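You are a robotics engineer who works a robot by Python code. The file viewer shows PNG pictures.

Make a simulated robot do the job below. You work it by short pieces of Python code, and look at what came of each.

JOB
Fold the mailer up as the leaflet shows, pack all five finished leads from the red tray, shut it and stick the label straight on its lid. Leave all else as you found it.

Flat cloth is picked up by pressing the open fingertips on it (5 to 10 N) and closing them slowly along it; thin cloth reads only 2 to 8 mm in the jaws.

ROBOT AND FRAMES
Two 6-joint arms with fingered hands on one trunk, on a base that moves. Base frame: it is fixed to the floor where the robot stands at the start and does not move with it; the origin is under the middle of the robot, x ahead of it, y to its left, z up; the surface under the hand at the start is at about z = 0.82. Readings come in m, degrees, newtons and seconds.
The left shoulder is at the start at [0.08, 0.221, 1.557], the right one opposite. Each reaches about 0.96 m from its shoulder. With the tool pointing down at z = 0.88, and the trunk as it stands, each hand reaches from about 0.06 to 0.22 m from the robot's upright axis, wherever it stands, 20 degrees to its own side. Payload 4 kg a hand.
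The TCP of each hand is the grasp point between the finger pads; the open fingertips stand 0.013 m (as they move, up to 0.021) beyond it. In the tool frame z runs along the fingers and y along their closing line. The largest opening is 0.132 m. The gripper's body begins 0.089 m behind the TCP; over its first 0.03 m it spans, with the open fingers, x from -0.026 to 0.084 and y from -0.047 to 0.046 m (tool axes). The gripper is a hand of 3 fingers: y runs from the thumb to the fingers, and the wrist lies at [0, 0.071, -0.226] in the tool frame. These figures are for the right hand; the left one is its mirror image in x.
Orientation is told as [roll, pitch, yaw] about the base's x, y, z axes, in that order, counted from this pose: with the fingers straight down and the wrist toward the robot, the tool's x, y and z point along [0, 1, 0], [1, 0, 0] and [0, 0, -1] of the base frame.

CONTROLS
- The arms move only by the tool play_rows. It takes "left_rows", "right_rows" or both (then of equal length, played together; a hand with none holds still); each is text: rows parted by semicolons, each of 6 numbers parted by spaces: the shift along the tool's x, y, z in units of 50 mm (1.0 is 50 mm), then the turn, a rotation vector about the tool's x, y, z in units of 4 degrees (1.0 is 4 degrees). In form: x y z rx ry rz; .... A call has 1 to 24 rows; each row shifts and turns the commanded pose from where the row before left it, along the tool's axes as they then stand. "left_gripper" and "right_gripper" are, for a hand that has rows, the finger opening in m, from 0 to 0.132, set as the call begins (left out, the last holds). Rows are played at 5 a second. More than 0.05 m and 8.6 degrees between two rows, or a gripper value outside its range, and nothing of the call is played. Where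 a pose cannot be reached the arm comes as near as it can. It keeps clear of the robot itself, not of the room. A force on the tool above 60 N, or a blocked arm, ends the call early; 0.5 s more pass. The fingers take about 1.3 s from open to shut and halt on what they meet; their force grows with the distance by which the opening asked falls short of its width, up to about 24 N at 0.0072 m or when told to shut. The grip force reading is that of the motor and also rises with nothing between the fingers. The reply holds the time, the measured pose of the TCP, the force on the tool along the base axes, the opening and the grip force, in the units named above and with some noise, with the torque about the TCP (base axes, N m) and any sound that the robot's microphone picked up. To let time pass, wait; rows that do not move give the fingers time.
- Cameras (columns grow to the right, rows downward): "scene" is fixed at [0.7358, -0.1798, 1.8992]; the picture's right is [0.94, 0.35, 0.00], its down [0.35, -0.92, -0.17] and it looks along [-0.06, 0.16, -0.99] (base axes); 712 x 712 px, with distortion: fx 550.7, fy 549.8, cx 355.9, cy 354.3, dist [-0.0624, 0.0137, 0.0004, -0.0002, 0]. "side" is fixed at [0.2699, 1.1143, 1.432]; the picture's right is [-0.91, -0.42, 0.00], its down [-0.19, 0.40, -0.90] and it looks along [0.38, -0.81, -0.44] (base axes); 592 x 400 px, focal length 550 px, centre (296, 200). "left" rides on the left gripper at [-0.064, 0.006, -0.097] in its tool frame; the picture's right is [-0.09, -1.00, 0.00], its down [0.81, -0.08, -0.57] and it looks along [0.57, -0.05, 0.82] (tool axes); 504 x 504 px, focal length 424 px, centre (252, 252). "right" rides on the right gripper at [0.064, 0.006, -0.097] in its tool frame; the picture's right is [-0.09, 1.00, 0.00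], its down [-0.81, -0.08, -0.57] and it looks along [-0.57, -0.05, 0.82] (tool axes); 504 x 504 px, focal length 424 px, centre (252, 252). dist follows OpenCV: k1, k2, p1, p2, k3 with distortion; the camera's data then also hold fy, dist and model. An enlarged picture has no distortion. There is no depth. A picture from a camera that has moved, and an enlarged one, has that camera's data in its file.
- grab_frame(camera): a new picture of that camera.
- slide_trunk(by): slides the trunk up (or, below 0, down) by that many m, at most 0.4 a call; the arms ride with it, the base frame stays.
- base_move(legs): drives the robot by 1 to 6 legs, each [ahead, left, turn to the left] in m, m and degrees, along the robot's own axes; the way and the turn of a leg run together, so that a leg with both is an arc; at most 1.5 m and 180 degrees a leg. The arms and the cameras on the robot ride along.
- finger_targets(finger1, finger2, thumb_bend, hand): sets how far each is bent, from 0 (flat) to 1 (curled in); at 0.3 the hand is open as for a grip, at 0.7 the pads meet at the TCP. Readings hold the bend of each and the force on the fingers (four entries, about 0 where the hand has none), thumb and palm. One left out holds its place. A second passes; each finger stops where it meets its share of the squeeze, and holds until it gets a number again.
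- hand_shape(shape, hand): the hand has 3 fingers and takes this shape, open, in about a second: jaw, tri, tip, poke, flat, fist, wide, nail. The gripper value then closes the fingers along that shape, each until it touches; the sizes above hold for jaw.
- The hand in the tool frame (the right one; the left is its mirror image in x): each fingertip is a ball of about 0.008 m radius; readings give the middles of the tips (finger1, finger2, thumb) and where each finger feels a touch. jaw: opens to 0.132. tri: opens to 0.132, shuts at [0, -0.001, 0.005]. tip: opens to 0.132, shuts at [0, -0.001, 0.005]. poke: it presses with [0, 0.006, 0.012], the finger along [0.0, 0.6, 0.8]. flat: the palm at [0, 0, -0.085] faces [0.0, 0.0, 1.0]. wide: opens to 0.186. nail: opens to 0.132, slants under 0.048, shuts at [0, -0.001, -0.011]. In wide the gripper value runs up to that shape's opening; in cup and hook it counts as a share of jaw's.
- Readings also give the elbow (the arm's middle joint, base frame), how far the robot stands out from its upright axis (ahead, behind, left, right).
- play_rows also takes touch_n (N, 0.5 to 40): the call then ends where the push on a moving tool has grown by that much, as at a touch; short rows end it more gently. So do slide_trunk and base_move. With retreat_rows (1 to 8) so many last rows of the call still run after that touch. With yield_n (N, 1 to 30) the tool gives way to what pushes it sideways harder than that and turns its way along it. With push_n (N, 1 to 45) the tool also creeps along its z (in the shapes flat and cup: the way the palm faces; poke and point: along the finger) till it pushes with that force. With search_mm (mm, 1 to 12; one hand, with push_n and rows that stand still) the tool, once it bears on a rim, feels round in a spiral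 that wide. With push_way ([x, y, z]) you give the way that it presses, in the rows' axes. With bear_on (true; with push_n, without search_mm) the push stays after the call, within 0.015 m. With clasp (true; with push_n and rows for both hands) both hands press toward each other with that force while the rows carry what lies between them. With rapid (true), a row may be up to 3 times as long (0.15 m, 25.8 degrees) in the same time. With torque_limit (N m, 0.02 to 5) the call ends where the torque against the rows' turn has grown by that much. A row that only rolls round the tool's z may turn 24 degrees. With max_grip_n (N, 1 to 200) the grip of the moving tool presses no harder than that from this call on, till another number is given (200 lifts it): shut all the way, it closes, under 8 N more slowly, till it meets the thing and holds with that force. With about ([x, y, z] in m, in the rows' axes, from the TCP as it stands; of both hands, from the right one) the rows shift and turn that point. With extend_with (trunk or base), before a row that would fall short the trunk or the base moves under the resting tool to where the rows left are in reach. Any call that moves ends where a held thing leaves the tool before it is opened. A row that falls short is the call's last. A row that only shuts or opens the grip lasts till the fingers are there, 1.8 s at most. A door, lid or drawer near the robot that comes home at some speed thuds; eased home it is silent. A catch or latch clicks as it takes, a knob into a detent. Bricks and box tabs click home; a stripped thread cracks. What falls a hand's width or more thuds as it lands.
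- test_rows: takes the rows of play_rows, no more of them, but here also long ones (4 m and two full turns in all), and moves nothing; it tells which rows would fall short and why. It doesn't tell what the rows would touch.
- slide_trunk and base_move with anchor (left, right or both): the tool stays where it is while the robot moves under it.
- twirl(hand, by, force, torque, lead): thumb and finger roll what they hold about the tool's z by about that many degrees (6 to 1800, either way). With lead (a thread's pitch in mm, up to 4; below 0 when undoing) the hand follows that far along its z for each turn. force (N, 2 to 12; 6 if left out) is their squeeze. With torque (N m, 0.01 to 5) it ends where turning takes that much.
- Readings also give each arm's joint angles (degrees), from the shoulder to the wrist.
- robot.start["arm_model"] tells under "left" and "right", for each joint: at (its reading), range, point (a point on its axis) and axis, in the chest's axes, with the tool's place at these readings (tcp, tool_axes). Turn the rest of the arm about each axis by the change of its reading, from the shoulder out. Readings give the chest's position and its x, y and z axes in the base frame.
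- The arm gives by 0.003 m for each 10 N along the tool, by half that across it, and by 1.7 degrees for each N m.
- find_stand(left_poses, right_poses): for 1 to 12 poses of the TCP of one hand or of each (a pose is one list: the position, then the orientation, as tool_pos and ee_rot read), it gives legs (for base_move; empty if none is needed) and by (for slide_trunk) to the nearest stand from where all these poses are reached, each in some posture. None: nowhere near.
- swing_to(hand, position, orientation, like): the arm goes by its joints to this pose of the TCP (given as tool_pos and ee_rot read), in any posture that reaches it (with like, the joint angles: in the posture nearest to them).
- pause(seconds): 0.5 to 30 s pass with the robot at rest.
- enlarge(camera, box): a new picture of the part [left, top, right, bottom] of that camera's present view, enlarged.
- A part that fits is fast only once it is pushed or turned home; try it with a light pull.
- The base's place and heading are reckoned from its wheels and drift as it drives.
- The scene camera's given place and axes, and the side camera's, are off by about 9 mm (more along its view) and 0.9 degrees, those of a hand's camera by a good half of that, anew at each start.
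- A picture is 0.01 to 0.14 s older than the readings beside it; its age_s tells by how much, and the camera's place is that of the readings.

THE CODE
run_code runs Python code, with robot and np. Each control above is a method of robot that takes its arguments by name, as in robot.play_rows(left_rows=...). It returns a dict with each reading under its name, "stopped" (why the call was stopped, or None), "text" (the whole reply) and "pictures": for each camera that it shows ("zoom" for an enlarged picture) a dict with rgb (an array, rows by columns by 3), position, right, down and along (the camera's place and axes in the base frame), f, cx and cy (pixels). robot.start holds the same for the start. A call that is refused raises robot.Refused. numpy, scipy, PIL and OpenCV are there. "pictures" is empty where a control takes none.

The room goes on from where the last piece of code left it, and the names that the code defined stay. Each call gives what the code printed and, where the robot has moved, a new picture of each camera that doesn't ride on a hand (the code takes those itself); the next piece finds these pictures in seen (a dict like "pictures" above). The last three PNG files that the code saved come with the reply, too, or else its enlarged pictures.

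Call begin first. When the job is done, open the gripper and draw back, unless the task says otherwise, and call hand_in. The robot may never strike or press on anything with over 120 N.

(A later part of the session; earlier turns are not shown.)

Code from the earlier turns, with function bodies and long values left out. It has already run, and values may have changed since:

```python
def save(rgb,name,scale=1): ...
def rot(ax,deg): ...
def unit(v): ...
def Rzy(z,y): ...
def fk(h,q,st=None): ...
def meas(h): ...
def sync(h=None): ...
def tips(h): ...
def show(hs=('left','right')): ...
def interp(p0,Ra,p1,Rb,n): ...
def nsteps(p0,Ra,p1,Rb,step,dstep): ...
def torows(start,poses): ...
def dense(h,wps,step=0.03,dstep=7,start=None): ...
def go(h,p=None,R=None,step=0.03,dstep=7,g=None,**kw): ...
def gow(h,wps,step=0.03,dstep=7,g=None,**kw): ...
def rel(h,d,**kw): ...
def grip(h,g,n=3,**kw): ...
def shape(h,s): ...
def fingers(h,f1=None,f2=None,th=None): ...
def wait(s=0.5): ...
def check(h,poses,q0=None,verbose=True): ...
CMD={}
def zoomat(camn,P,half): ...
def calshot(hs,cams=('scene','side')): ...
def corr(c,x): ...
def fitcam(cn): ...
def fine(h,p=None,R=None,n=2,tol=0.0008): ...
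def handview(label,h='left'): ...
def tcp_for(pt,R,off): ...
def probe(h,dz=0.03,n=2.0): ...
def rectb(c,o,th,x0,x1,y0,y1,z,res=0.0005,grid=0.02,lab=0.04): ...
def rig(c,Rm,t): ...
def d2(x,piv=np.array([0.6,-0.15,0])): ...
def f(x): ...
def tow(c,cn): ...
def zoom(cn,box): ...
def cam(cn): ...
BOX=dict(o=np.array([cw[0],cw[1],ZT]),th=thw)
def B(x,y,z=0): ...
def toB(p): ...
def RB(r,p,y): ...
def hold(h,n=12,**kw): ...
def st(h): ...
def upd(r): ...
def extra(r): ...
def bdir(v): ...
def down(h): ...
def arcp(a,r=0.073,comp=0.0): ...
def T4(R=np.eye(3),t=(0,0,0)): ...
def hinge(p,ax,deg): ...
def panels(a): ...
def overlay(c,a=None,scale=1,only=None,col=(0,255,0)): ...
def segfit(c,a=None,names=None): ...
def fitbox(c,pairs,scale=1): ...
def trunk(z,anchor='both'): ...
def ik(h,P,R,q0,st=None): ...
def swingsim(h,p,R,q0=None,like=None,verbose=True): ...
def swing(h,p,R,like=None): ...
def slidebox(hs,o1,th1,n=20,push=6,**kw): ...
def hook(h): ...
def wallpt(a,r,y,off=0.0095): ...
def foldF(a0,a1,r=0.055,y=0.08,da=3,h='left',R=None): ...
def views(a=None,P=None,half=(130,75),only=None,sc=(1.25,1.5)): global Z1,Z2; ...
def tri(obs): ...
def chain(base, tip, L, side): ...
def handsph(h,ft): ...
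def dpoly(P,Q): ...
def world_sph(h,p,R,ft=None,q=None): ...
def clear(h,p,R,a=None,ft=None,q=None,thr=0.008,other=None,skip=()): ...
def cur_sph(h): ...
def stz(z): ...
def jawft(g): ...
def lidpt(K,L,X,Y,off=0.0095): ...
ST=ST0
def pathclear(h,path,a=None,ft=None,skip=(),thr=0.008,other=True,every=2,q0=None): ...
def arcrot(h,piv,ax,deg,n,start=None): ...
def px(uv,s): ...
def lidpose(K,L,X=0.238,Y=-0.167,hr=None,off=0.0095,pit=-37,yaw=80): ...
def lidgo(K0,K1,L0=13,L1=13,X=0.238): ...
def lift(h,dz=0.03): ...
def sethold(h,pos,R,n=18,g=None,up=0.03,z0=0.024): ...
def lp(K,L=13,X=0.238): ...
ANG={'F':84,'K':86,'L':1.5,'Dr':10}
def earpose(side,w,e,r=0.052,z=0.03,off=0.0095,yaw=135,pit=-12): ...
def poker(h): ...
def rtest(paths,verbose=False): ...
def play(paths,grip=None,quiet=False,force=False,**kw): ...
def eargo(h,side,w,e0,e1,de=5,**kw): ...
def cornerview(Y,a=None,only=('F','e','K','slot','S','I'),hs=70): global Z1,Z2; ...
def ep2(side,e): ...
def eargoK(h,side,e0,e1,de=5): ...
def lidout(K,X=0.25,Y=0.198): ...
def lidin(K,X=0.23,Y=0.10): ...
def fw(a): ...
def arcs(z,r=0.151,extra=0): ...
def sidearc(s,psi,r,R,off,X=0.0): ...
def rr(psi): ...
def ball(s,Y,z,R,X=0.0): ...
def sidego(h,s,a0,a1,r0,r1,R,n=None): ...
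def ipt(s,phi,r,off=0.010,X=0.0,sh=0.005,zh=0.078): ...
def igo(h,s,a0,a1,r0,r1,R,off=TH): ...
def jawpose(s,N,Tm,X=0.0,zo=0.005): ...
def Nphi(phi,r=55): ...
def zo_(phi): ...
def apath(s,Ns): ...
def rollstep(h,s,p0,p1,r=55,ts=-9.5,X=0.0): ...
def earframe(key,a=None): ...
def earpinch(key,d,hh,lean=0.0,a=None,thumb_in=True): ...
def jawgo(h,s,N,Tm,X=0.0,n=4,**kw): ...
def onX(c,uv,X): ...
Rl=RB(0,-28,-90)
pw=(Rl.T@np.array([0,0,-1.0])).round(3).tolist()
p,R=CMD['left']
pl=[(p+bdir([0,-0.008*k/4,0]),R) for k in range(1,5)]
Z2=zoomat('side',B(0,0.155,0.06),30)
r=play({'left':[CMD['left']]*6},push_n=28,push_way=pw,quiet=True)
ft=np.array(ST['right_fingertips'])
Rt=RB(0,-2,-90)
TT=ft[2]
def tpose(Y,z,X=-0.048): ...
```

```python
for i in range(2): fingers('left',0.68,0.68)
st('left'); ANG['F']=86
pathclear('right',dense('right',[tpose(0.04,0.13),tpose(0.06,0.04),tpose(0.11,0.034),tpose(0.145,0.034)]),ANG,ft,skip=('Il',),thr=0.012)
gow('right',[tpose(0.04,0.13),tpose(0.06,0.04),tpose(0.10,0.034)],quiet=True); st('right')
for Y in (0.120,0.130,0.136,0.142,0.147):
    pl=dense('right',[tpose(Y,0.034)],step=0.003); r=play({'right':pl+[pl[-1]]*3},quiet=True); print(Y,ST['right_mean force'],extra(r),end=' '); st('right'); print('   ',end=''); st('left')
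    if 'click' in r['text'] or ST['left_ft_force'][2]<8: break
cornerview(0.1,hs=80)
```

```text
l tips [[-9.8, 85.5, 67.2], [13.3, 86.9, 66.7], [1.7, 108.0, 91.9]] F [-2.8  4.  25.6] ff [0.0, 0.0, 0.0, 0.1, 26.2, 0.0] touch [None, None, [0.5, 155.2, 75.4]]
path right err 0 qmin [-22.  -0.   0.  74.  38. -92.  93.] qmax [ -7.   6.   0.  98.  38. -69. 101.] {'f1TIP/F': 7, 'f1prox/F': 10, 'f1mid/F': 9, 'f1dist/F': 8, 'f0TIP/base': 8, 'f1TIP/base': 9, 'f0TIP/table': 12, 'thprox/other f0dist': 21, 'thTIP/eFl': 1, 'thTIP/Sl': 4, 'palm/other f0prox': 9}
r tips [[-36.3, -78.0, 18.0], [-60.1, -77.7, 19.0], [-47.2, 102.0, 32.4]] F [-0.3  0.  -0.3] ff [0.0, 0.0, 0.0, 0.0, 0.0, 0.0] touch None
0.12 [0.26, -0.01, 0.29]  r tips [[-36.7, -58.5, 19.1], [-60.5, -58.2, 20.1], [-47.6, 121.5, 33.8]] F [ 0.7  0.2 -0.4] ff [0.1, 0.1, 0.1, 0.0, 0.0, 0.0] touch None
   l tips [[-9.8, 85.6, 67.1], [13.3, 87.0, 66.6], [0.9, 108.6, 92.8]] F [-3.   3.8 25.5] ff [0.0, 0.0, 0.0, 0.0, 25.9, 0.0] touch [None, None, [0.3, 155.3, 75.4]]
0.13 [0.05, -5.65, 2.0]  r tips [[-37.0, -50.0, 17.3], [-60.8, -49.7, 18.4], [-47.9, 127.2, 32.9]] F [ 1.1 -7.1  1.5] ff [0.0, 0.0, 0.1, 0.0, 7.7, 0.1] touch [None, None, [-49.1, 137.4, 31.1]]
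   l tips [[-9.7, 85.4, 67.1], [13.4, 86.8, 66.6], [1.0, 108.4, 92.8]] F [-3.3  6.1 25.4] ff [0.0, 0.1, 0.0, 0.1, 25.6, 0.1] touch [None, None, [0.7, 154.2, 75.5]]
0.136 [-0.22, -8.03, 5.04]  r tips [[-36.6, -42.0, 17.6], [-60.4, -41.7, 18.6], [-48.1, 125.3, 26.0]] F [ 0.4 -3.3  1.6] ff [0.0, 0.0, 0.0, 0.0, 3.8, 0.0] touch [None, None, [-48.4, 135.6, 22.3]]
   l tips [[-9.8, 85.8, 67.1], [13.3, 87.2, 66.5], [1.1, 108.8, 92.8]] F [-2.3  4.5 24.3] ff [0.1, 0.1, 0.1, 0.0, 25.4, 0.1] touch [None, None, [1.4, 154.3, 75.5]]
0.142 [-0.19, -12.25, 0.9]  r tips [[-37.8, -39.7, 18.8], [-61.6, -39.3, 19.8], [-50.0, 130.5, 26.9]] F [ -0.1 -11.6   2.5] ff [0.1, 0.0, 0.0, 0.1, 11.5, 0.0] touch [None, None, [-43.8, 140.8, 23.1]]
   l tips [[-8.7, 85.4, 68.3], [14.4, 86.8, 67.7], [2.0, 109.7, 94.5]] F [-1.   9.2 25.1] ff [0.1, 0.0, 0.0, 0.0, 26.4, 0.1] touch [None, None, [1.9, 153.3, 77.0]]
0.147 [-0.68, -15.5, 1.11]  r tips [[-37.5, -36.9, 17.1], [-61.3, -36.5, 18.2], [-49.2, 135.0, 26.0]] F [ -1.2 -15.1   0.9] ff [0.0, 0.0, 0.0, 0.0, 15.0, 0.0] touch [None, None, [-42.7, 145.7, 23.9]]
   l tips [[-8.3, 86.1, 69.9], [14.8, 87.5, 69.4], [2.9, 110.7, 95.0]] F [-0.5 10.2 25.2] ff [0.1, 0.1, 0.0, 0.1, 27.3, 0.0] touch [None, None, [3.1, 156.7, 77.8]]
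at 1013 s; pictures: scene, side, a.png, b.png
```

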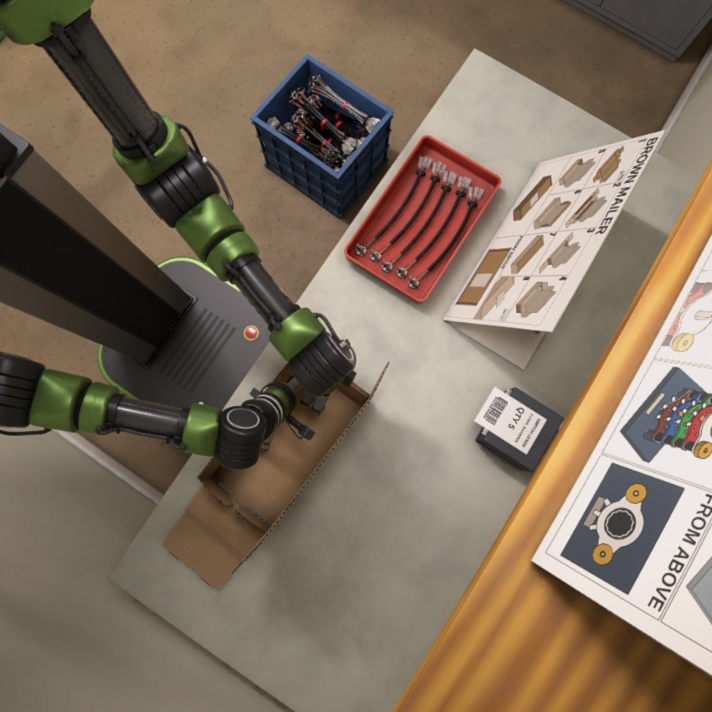

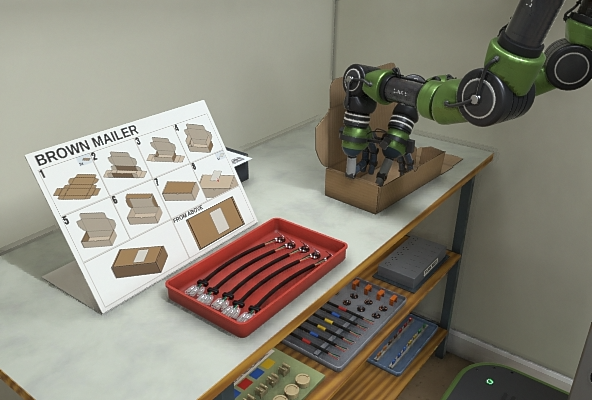

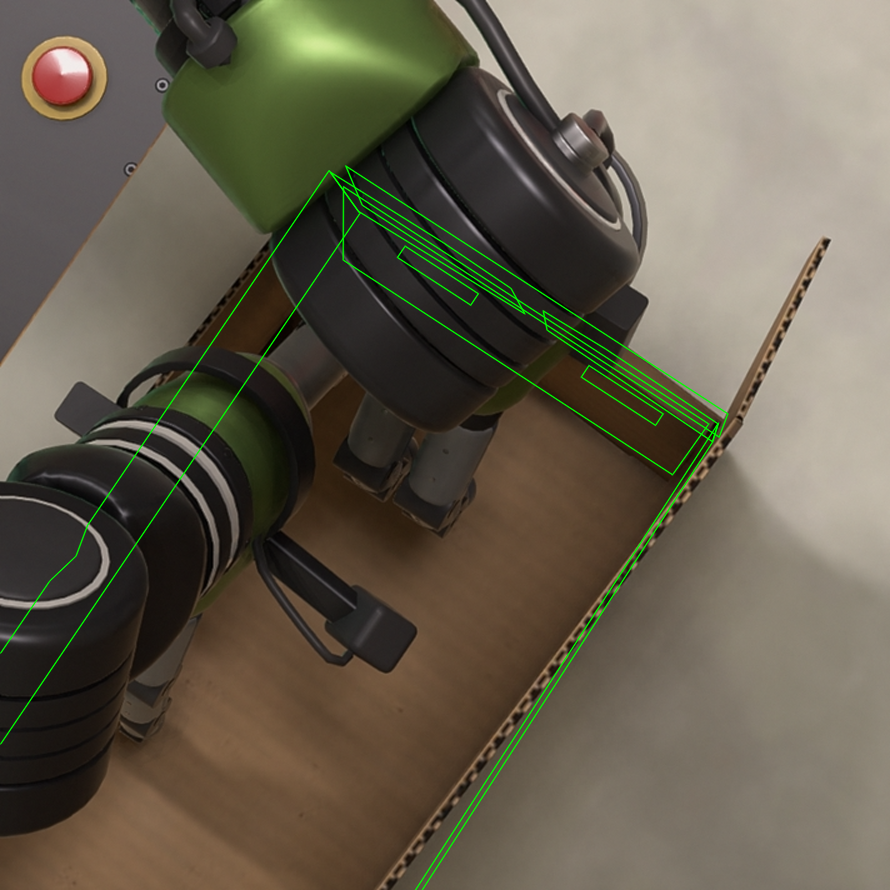

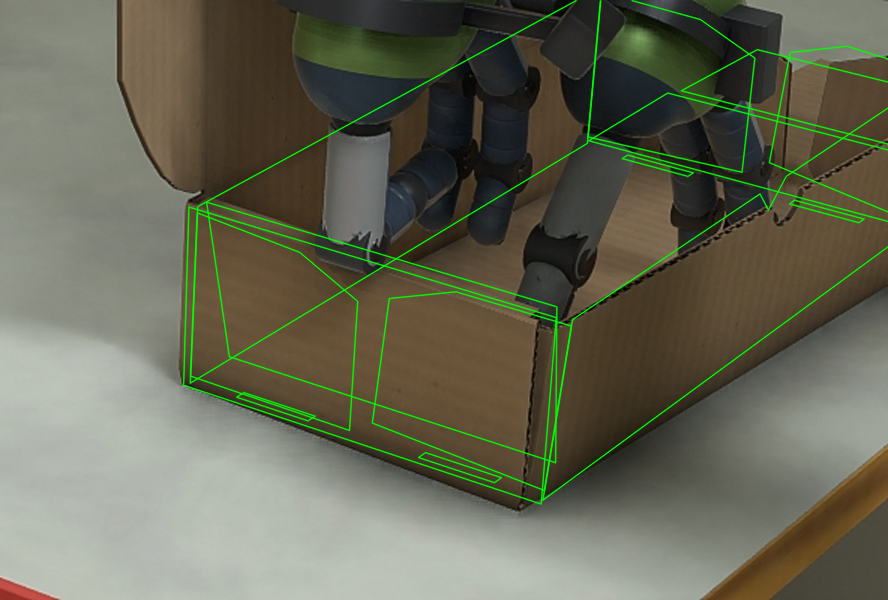

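```python
sync(); rel('right',bdir([0,-0.035,0]),step=0.006,quiet=True)
lift('left',0.02); st('left'); st('right')
go('right',B(-0.04,-0.06,0.05),RB(0,-2,-94),quiet=True)
views(ANG,B(0,0,0.03),half=(120,70))
```

```text
l tips [[-11.3, 81.8, 91.1], [11.8, 83.0, 90.3], [0.2, 107.3, 115.1]] F [-0.6 -0.2 -0.4] ff [0.0, 0.0, 0.0, 0.1, 0.0, 0.1] touch None
r tips [[-35.8, -66.6, 17.7], [-59.6, -66.3, 18.8], [-47.7, 111.4, 32.6]] F [0.6 0.2 0.2] ff [0.1, 0.1, 0.1, 0.1, 0.1, 0.0] touch None
at 1020 s; pictures: scene, side, a.png, b.png
```

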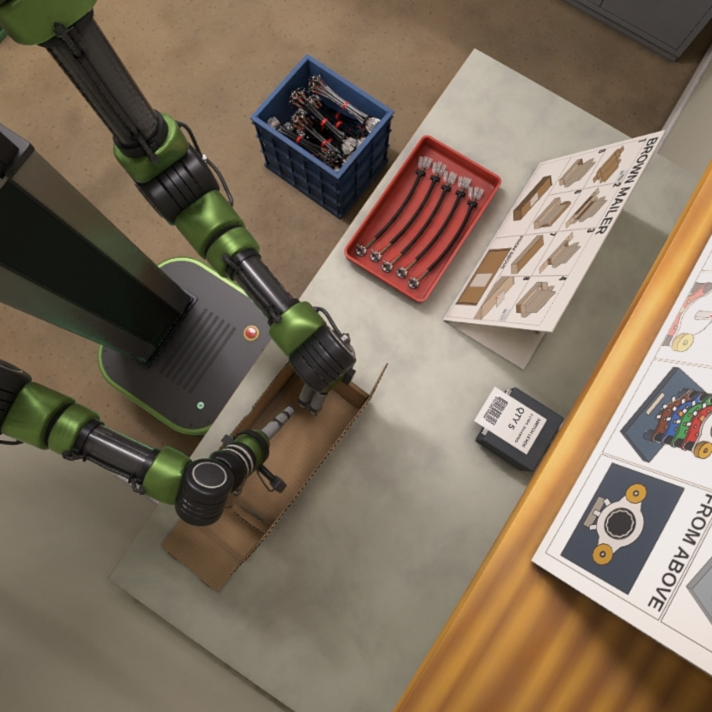

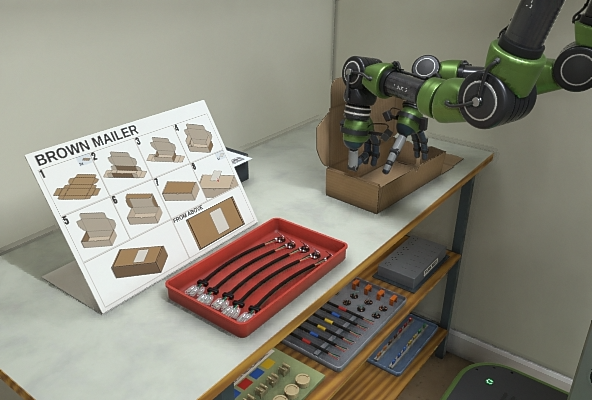

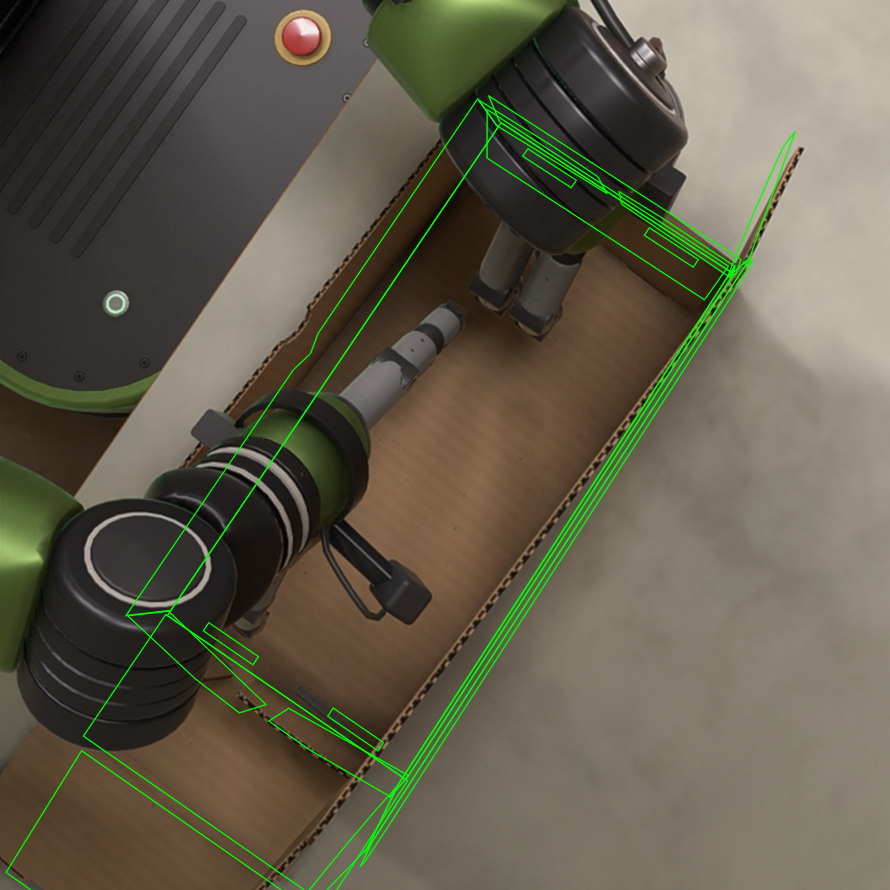

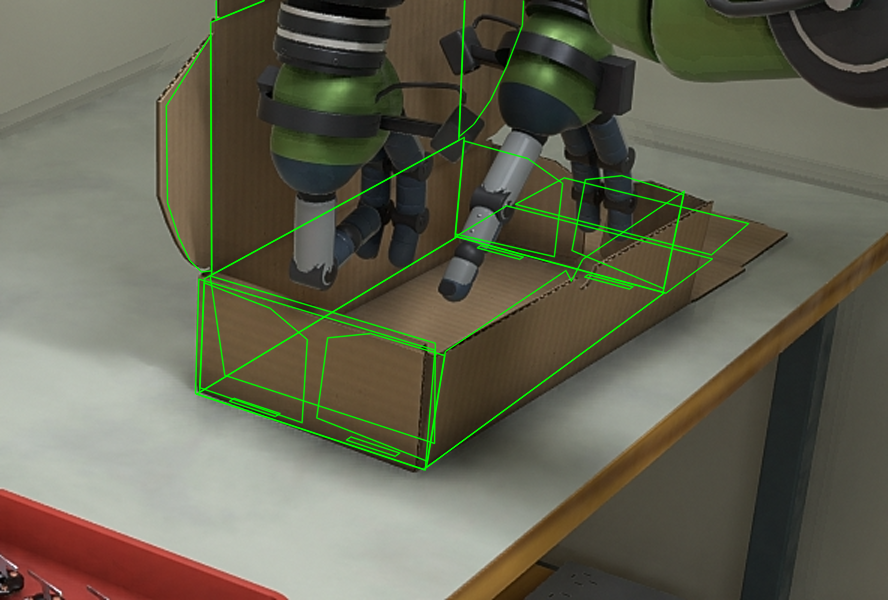

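```python
fitbox(Z1,[((40,-151.5,3),(322,708)),((76.5,158,76),(738,266)),((-81.5,0,74),(292,332))],1.25)
ANG.update(F=86,Sl=90,Il=165)
rel('left',[0,0,0.025],quiet=True)
shape('left','nail'); grip('left',0.003,8,quiet=True); wait(0.5); print(ST['left_fingertips'],ST['left_bend'])
views(ANG,B(0,0,0.03),half=(120,70))
```

```text
box [ 0.4915 -0.0464 -3.583 ] [ 0.3  1.3 -5.1  0.9  4.8 -2.1]
[[-0.0122, 0.0098, -0.0116], [0.0118, 0.0099, -0.0121], [0.0007, -0.0101, -0.0123]] [0.74, 0.74, 0.57]
at 1029 s; pictures: scene, side, a.png, b.png
```

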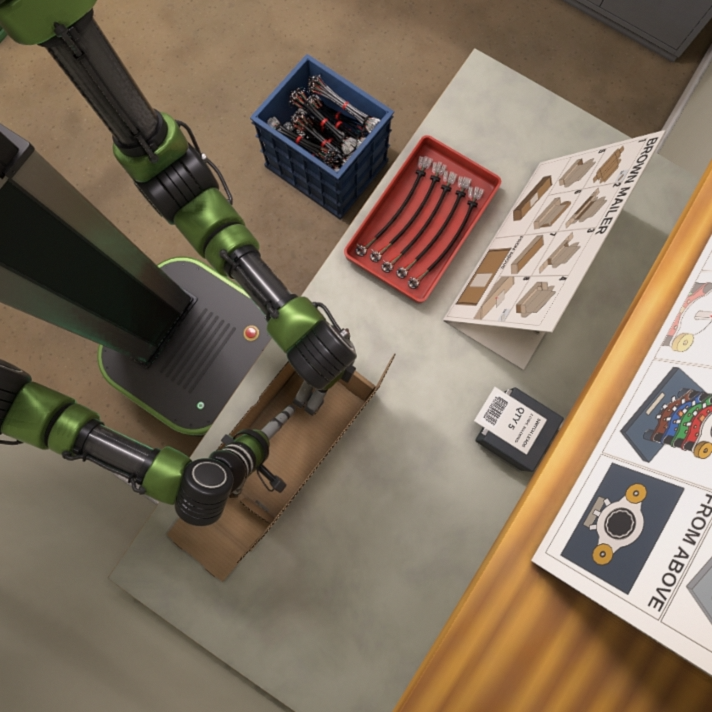

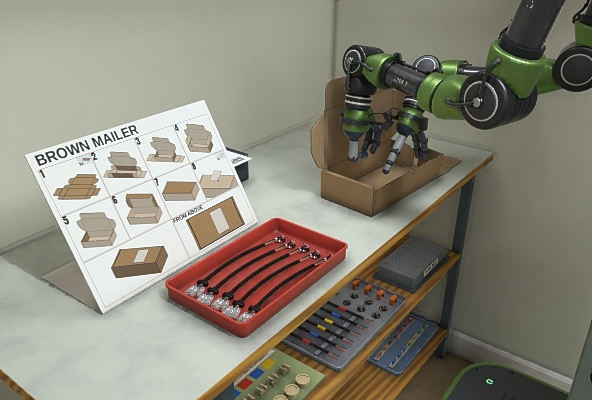

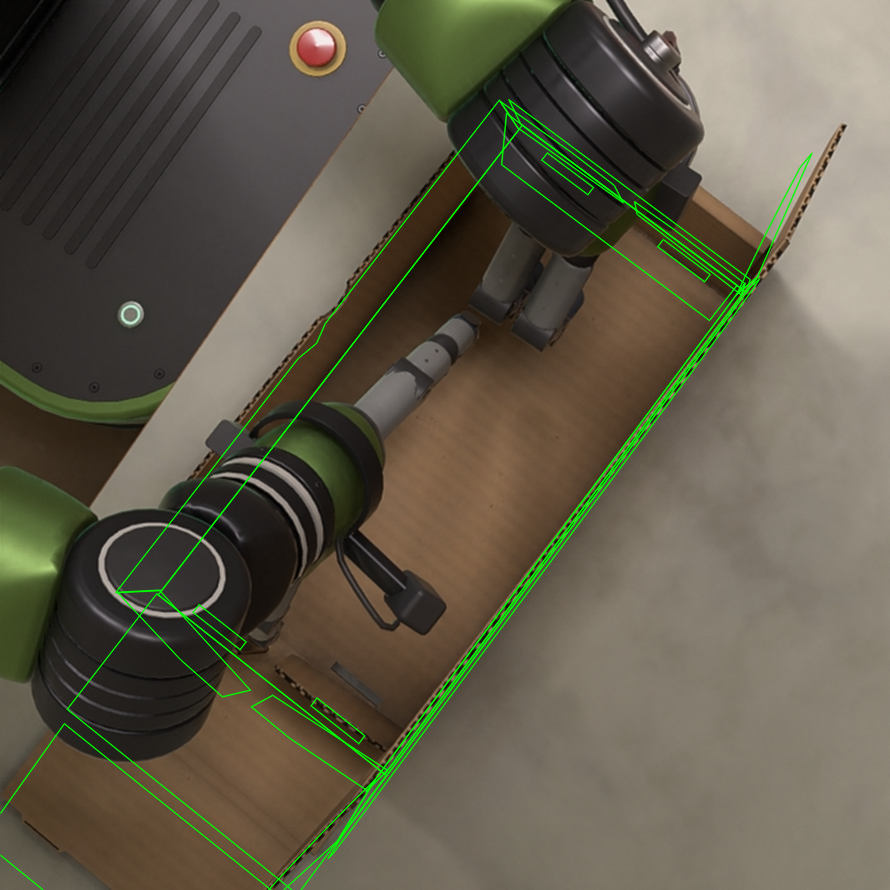

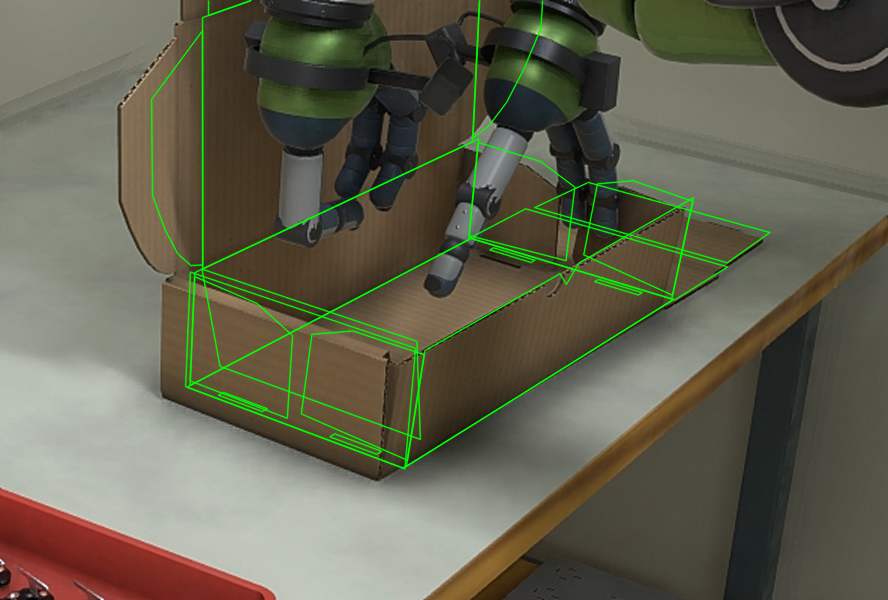

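```python
go('left',CMD['left'][0]+[0,0.09,0.04],quiet=True)
rel('right',[0,0,0.07],quiet=True); rel('right',[0,-0.03,0.0],quiet=True); wait(0.5)
BOX['o']=B(0,0.022,0)
views(ANG,B(0,0,0.03),half=(120,70))
```

```text
at 1032 s; pictures: scene, side, a.png, b.png
```

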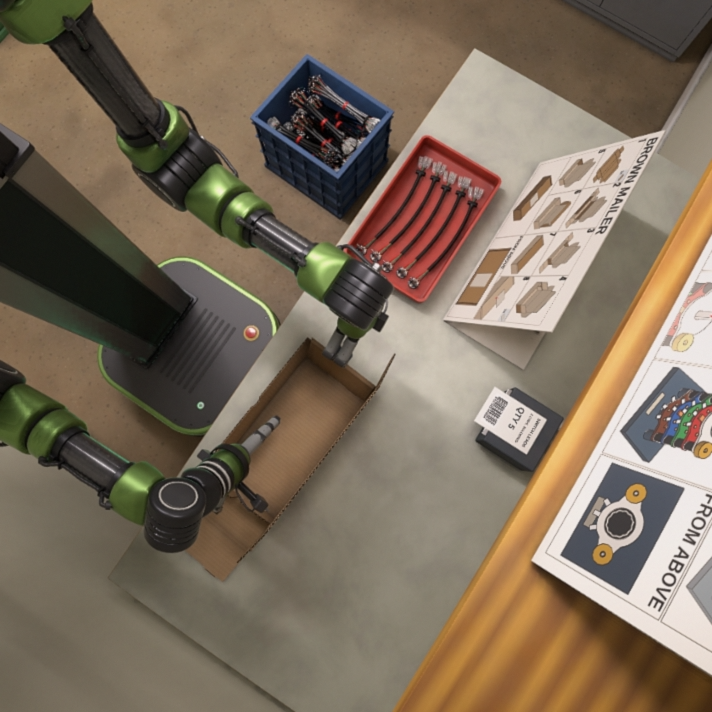

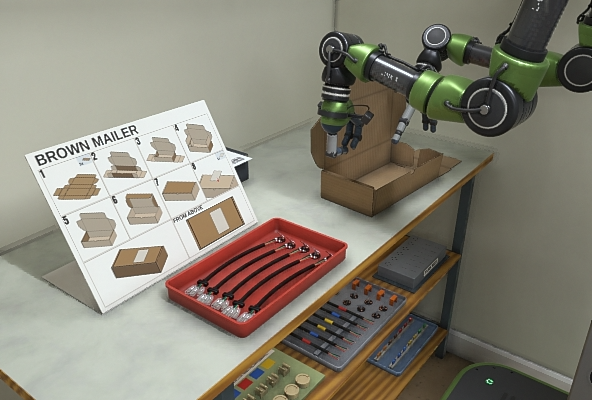

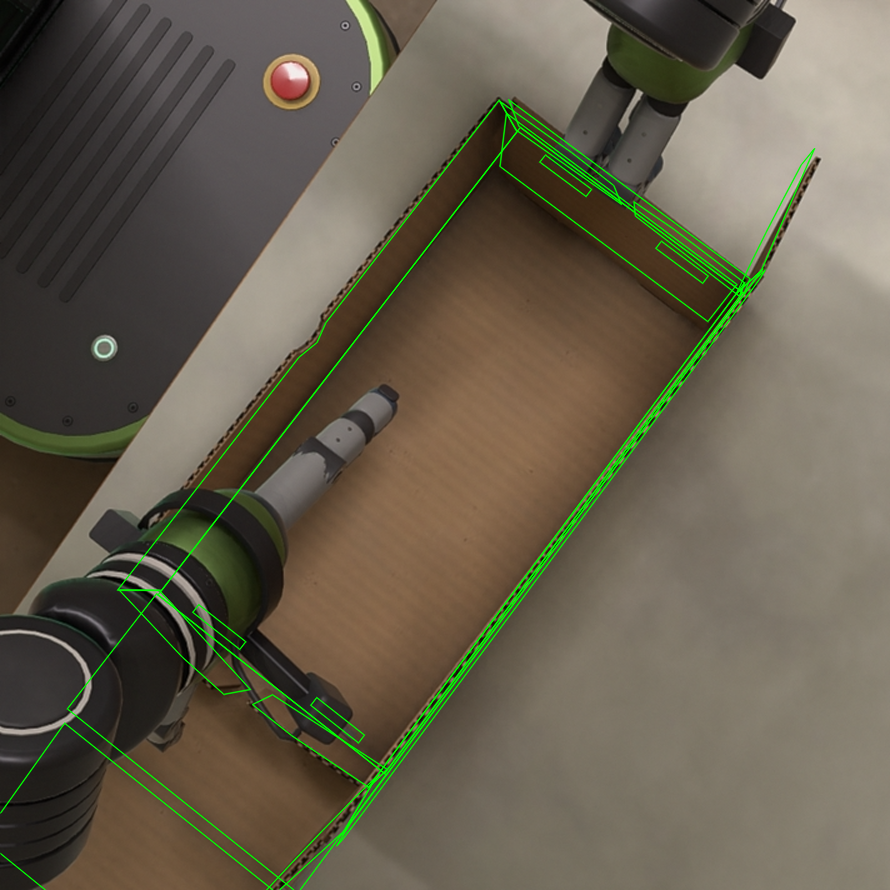

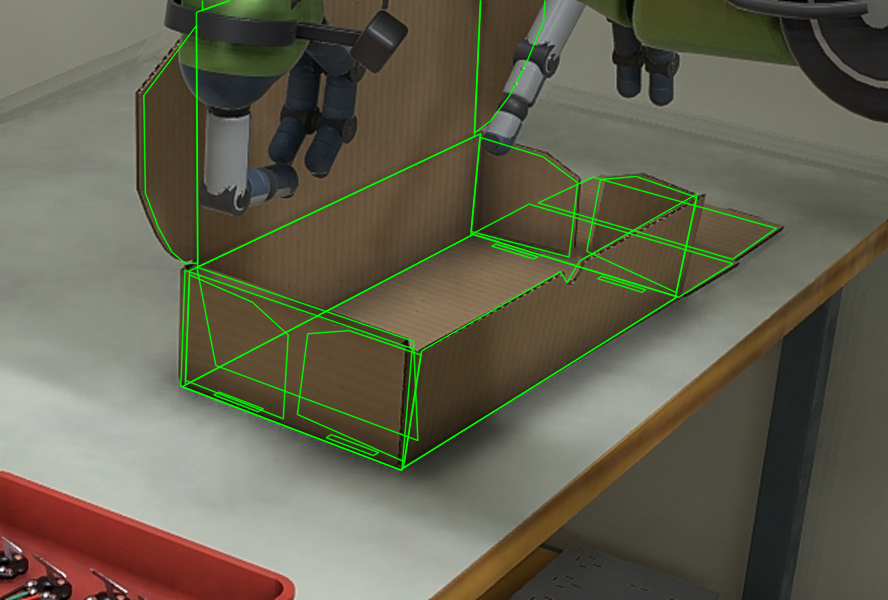

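```python
BOX['o']=B(-0.001,0,0); BOX['th']-=0.35; ANG.update(Il=160,Sl=89,F=85)
shape('left','jaw'); grip('left',0.05,4,quiet=True)
p1,R1,g,t=jawpose(1,[50,112],[-17,104]); p2,R2,g,t=jawpose(1,[50,27],[-17,26])
print(g); pathclear('left',dense('left',[(p1,R1),(p2,R2)]),ANG,jawft(0.05))
gow('left',[(p1,R1)],quiet=True); fine('left'); go('left',p2,R2,step=0.01,touch_n=3,quiet=True); fine('left',p2,R2); st('left')
jawgo('left',1,[37,26],[-12,26])
jawgo('left',1,[29,25],[-10,25])
jawgo('left',1,[22,24],[-9.5,24])
jawgo('left',1,[16,23],[-9.5,23])
cornerview(0.14,hs=70)
save(np.clip(cam('left')['rgb']*1.5,0,255).astype(np.uint8),'c.png',1.5)
```

```text
0.05000746227100382
path left err 0 qmin [ -22.    7.    0.   66.  -37. -104.  -86.] qmax [ -9.  13.   0.  94. -18. -93. -70.] {'thTIP/Sl': 6}
l tips [[-11.6, 109.9, 26.7], [13.4, 109.2, 26.4], [0.7, 175.8, 27.6]] F [ 0.3 -0.  -0.4] ff [0.0, 0.1, 0.0, 0.1, 0.0, 0.0] touch None
[37, 26] [-12, 26] 32.0 0.0314 [-0.22, -0.15, -0.26]  l tips [[-12.5, 122.9, 27.1], [11.8, 122.6, 27.4], [-0.6, 171.5, 28.2]] F [ 0.2 -0.9  0.1] ff [0.1, 0.0, 0.0, 0.0, 0.1, 0.1] touch None
[29, 25] [-10, 25] 22.0 0.0173 [0.01, -0.06, -0.27]  l tips [[-12.5, 133.6, 27.7], [12.2, 133.5, 28.2], [0.4, 164.0, 28.7]] F [-0.4  0.3  0.4] ff [0.3, 0.4, 0.0, 0.1, 0.4, 0.0] touch [[-10.6, 142.0, 26.5], [12.0, 141.6, 26.8], [-0.1, 155.4, 28.6]]
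[22, 24] [-9.5, 24] 14.5 0.014 [-0.09, -0.77, 1.51]  l tips [[-11.2, 136.6, 26.8], [13.0, 137.0, 27.1], [0.2, 166.0, 28.4]] F [-0.5  0.2  3.4] ff [1.2, 1.4, 0.0, 0.0, 2.1, 0.0] touch [[-11.7, 143.9, 25.3], [13.0, 144.1, 26.1], [0.8, 158.2, 28.6]]
[16, 23] [-9.5, 23] 8.5 0.013 [-0.06, -0.04, 0.86]  l tips [[-12.6, 145.0, 25.0], [11.9, 145.0, 24.4], [-0.7, 166.6, 27.2]] F [-0.4 -0.4 -0.5] ff [6.0, 6.3, 0.0, 0.0, 12.1, 0.0] touch [[-10.9, 151.1, 25.0], [11.8, 150.8, 25.1], [-0.5, 160.5, 27.5]]
at 1049 s; pictures: scene, side, a.png, b.png, c.png
```

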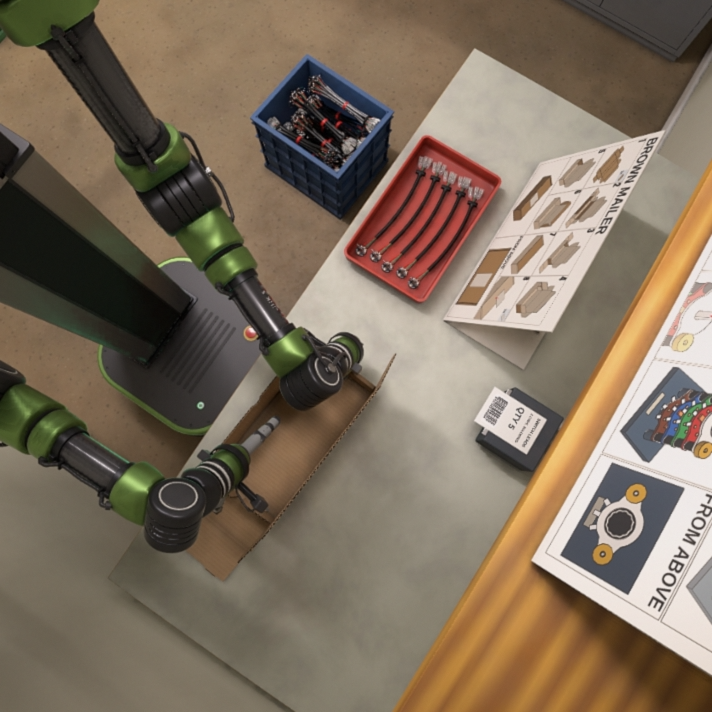

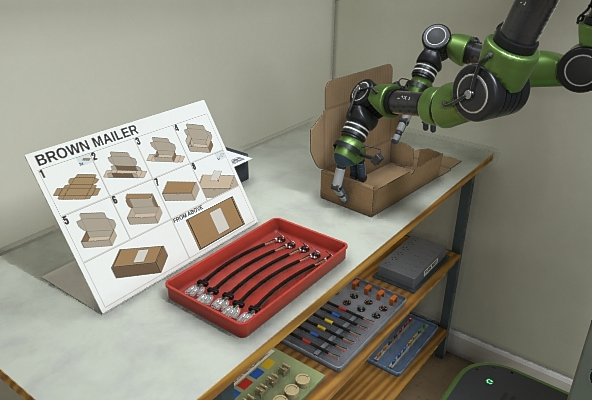

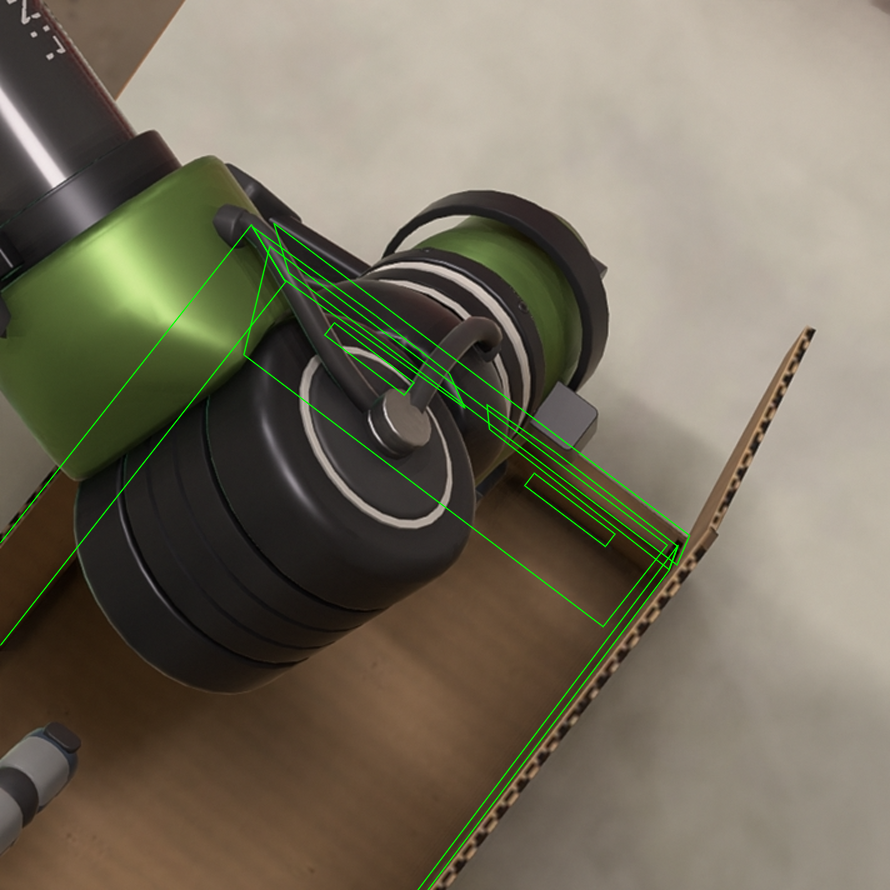

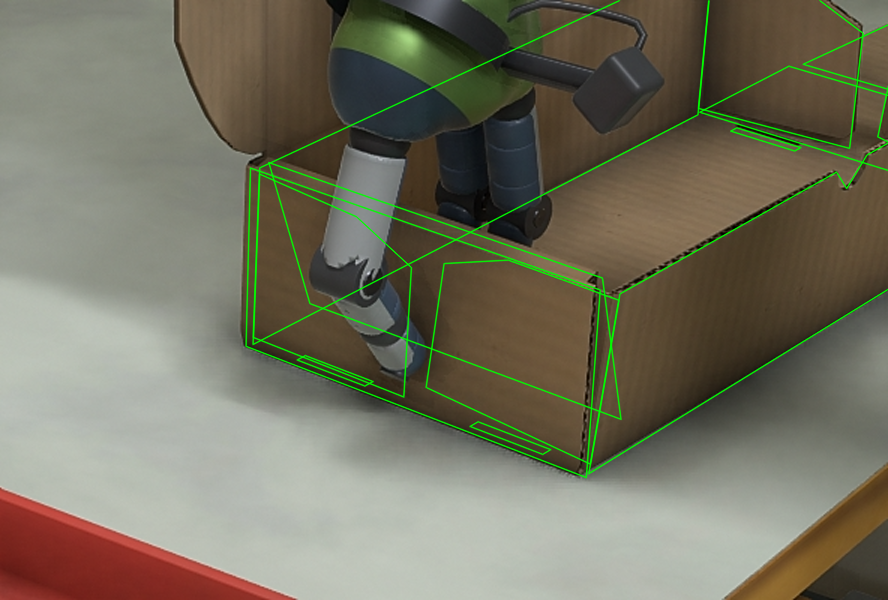

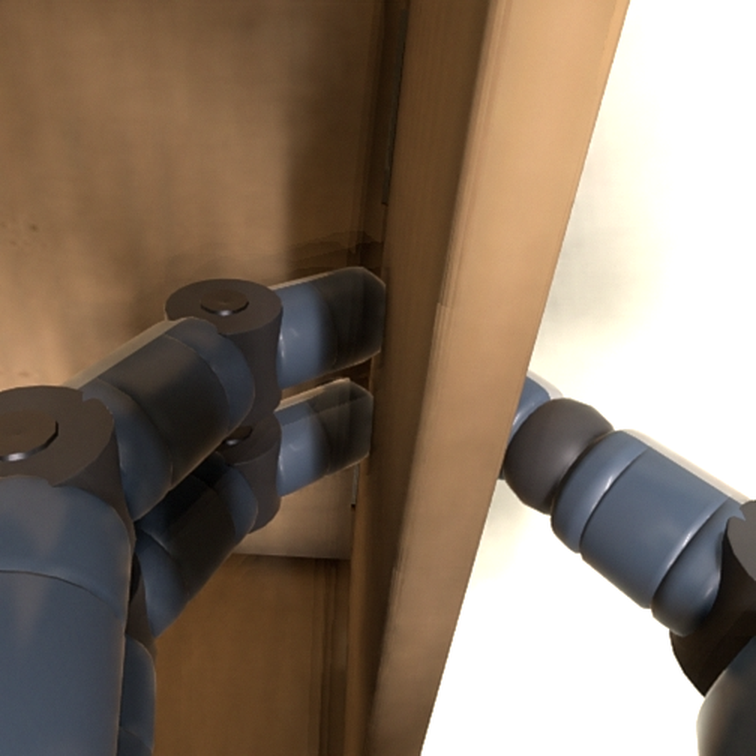

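```python
jawgo('left',1,[19,23],[-13,23])
jawgo('left',1,[24,23],[-16,23])
jawgo('left',1,[40,23],[-22,23])
cornerview(0.14,hs=70)
save(np.clip(cam('left')['rgb']*1.5,0,255).astype(np.uint8),'c.png',1.5)
```

```text
[19, 23] [-13, 23] 15.0 0.0146 [-0.07, 0.07, 0.55]  l tips [[-12.1, 143.9, 25.0], [12.0, 143.6, 24.6], [-0.4, 168.8, 26.8]] F [-0.2  0.   0.6] ff [0.8, 0.6, 0.0, 0.0, 1.7, 0.0] touch [[-10.4, 150.9, 25.4], [12.6, 150.7, 25.1], [0.6, 159.9, 27.0]]
[24, 23] [-16, 23] 23.0 0.0224 [-0.27, -0.13, 0.09]  l tips [[-12.1, 137.3, 23.9], [12.2, 136.8, 23.7], [-0.4, 175.9, 25.0]] F [-0.7  0.4 -0.7] ff [0.0, 0.0, 0.0, 0.0, 0.0, 0.1] touch None
[40, 23] [-22, 23] 45.0 0.0451 [-0.27, 0.07, 0.36]  l tips [[-11.6, 120.4, 23.2], [12.1, 119.4, 23.5], [1.0, 181.4, 24.8]] F [-0.   0.1 -0.4] ff [0.0, 0.0, 0.0, 0.0, 0.1, 0.0] touch None
at 1053 s; pictures: scene, side, a.png, b.png, c.png
```

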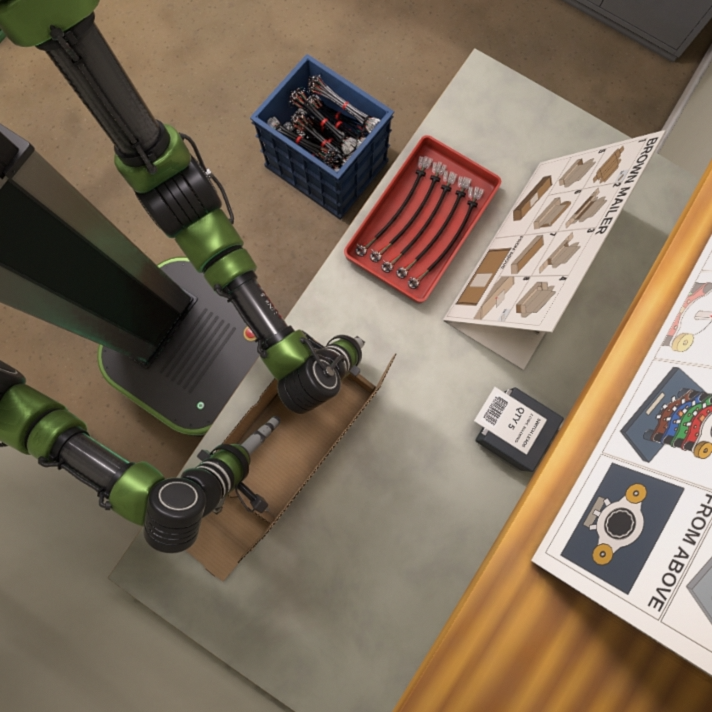

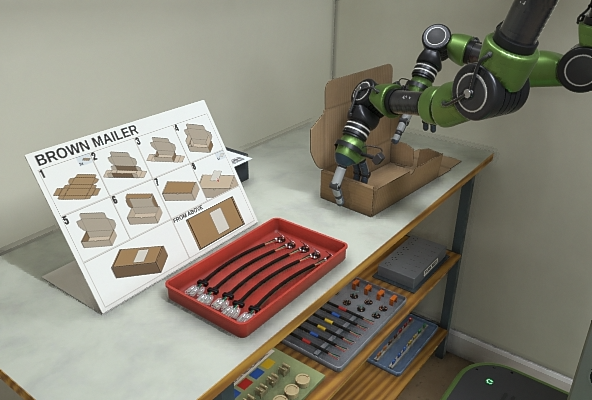

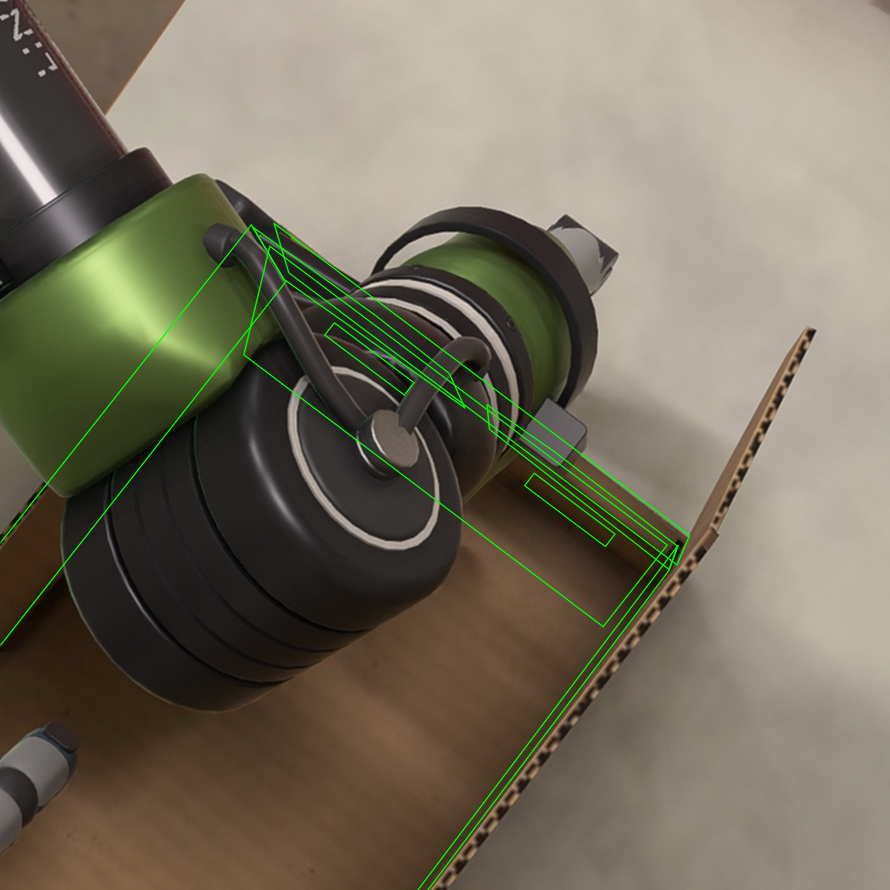

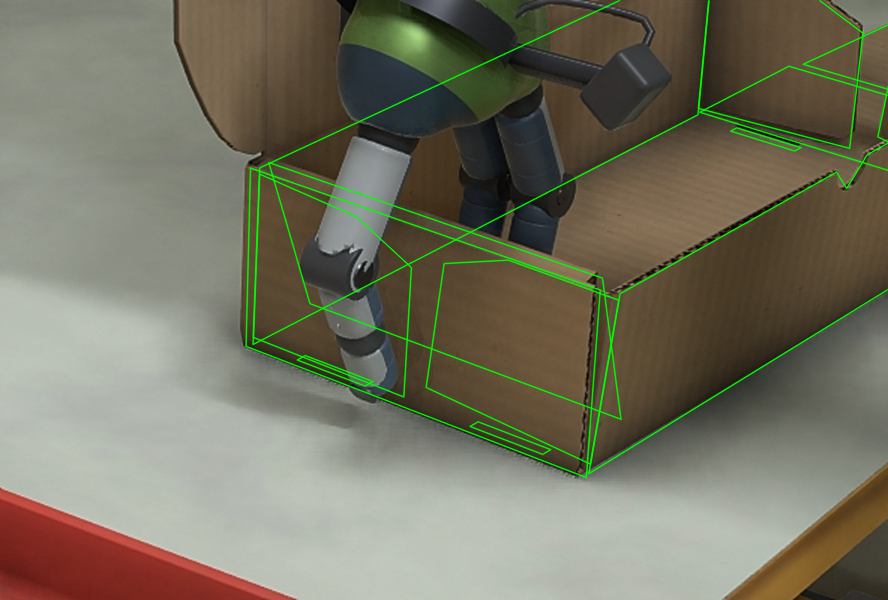

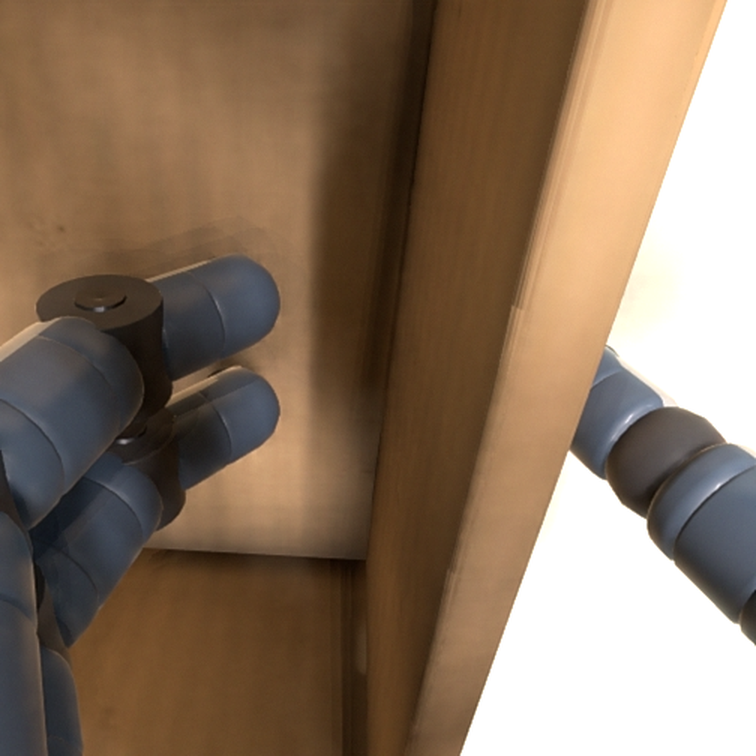

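```python
ANG.update(Il=179,Sl=90)
BOX['o']=B(0,0.001,0)
sync('left'); rel('left',[0,0,0.085],step=0.015,quiet=True)
Rl=RB(0,-26,-90)
go('left',*ball(1,0.19,0.17,Rl),quiet=True)
shape('left','nail'); grip('left',0.003,8,quiet=True); wait(0.5); print(ST['left_fingertips'])
ANG['eFr']=82
p,R=earpinch('eFr',0.040,0.050)
gow('right',[(p+[0,0,0.07],R)],g=0.04,quiet=True); fine('right'); go('right',p,R,step=0.01,touch_n=3,quiet=True); fine('right',p,R); st('right')
go('left',*ball(1,0.109,0.105,Rl),quiet=True); fine('left'); st('left')
save(overlay(zoomat('scene',B(0,-0.16,0.04),60),ANG,1.25,('F','e','K','slot')),'a.png')
Z2=zoomat('side',B(0,0.155,0.07),30); save(Z2['rgb'],'b.png',1.5)
```

```text
[[-0.0126, 0.0096, -0.011], [0.0117, 0.0082, -0.0108], [-0.0003, -0.0098, -0.0123]]
r tips [[-33.5, -189.8, 60.6], [-57.1, -185.3, 57.5], [-37.6, -131.2, 61.6]] F [ 1.4 -0.4 -0.4] ff [0.1, 0.1, 0.1, 0.0, 0.0, 0.0] touch None
l tips [[-12.6, 90.8, 113.5], [11.7, 92.2, 112.7], [-0.5, 108.9, 106.1]] F [-0.3 -0.1  0.8] ff [0.0, 0.1, 0.0, 0.0, 0.1, 0.0] touch None
at 1075 s; pictures: scene, side, a.png, b.png
```

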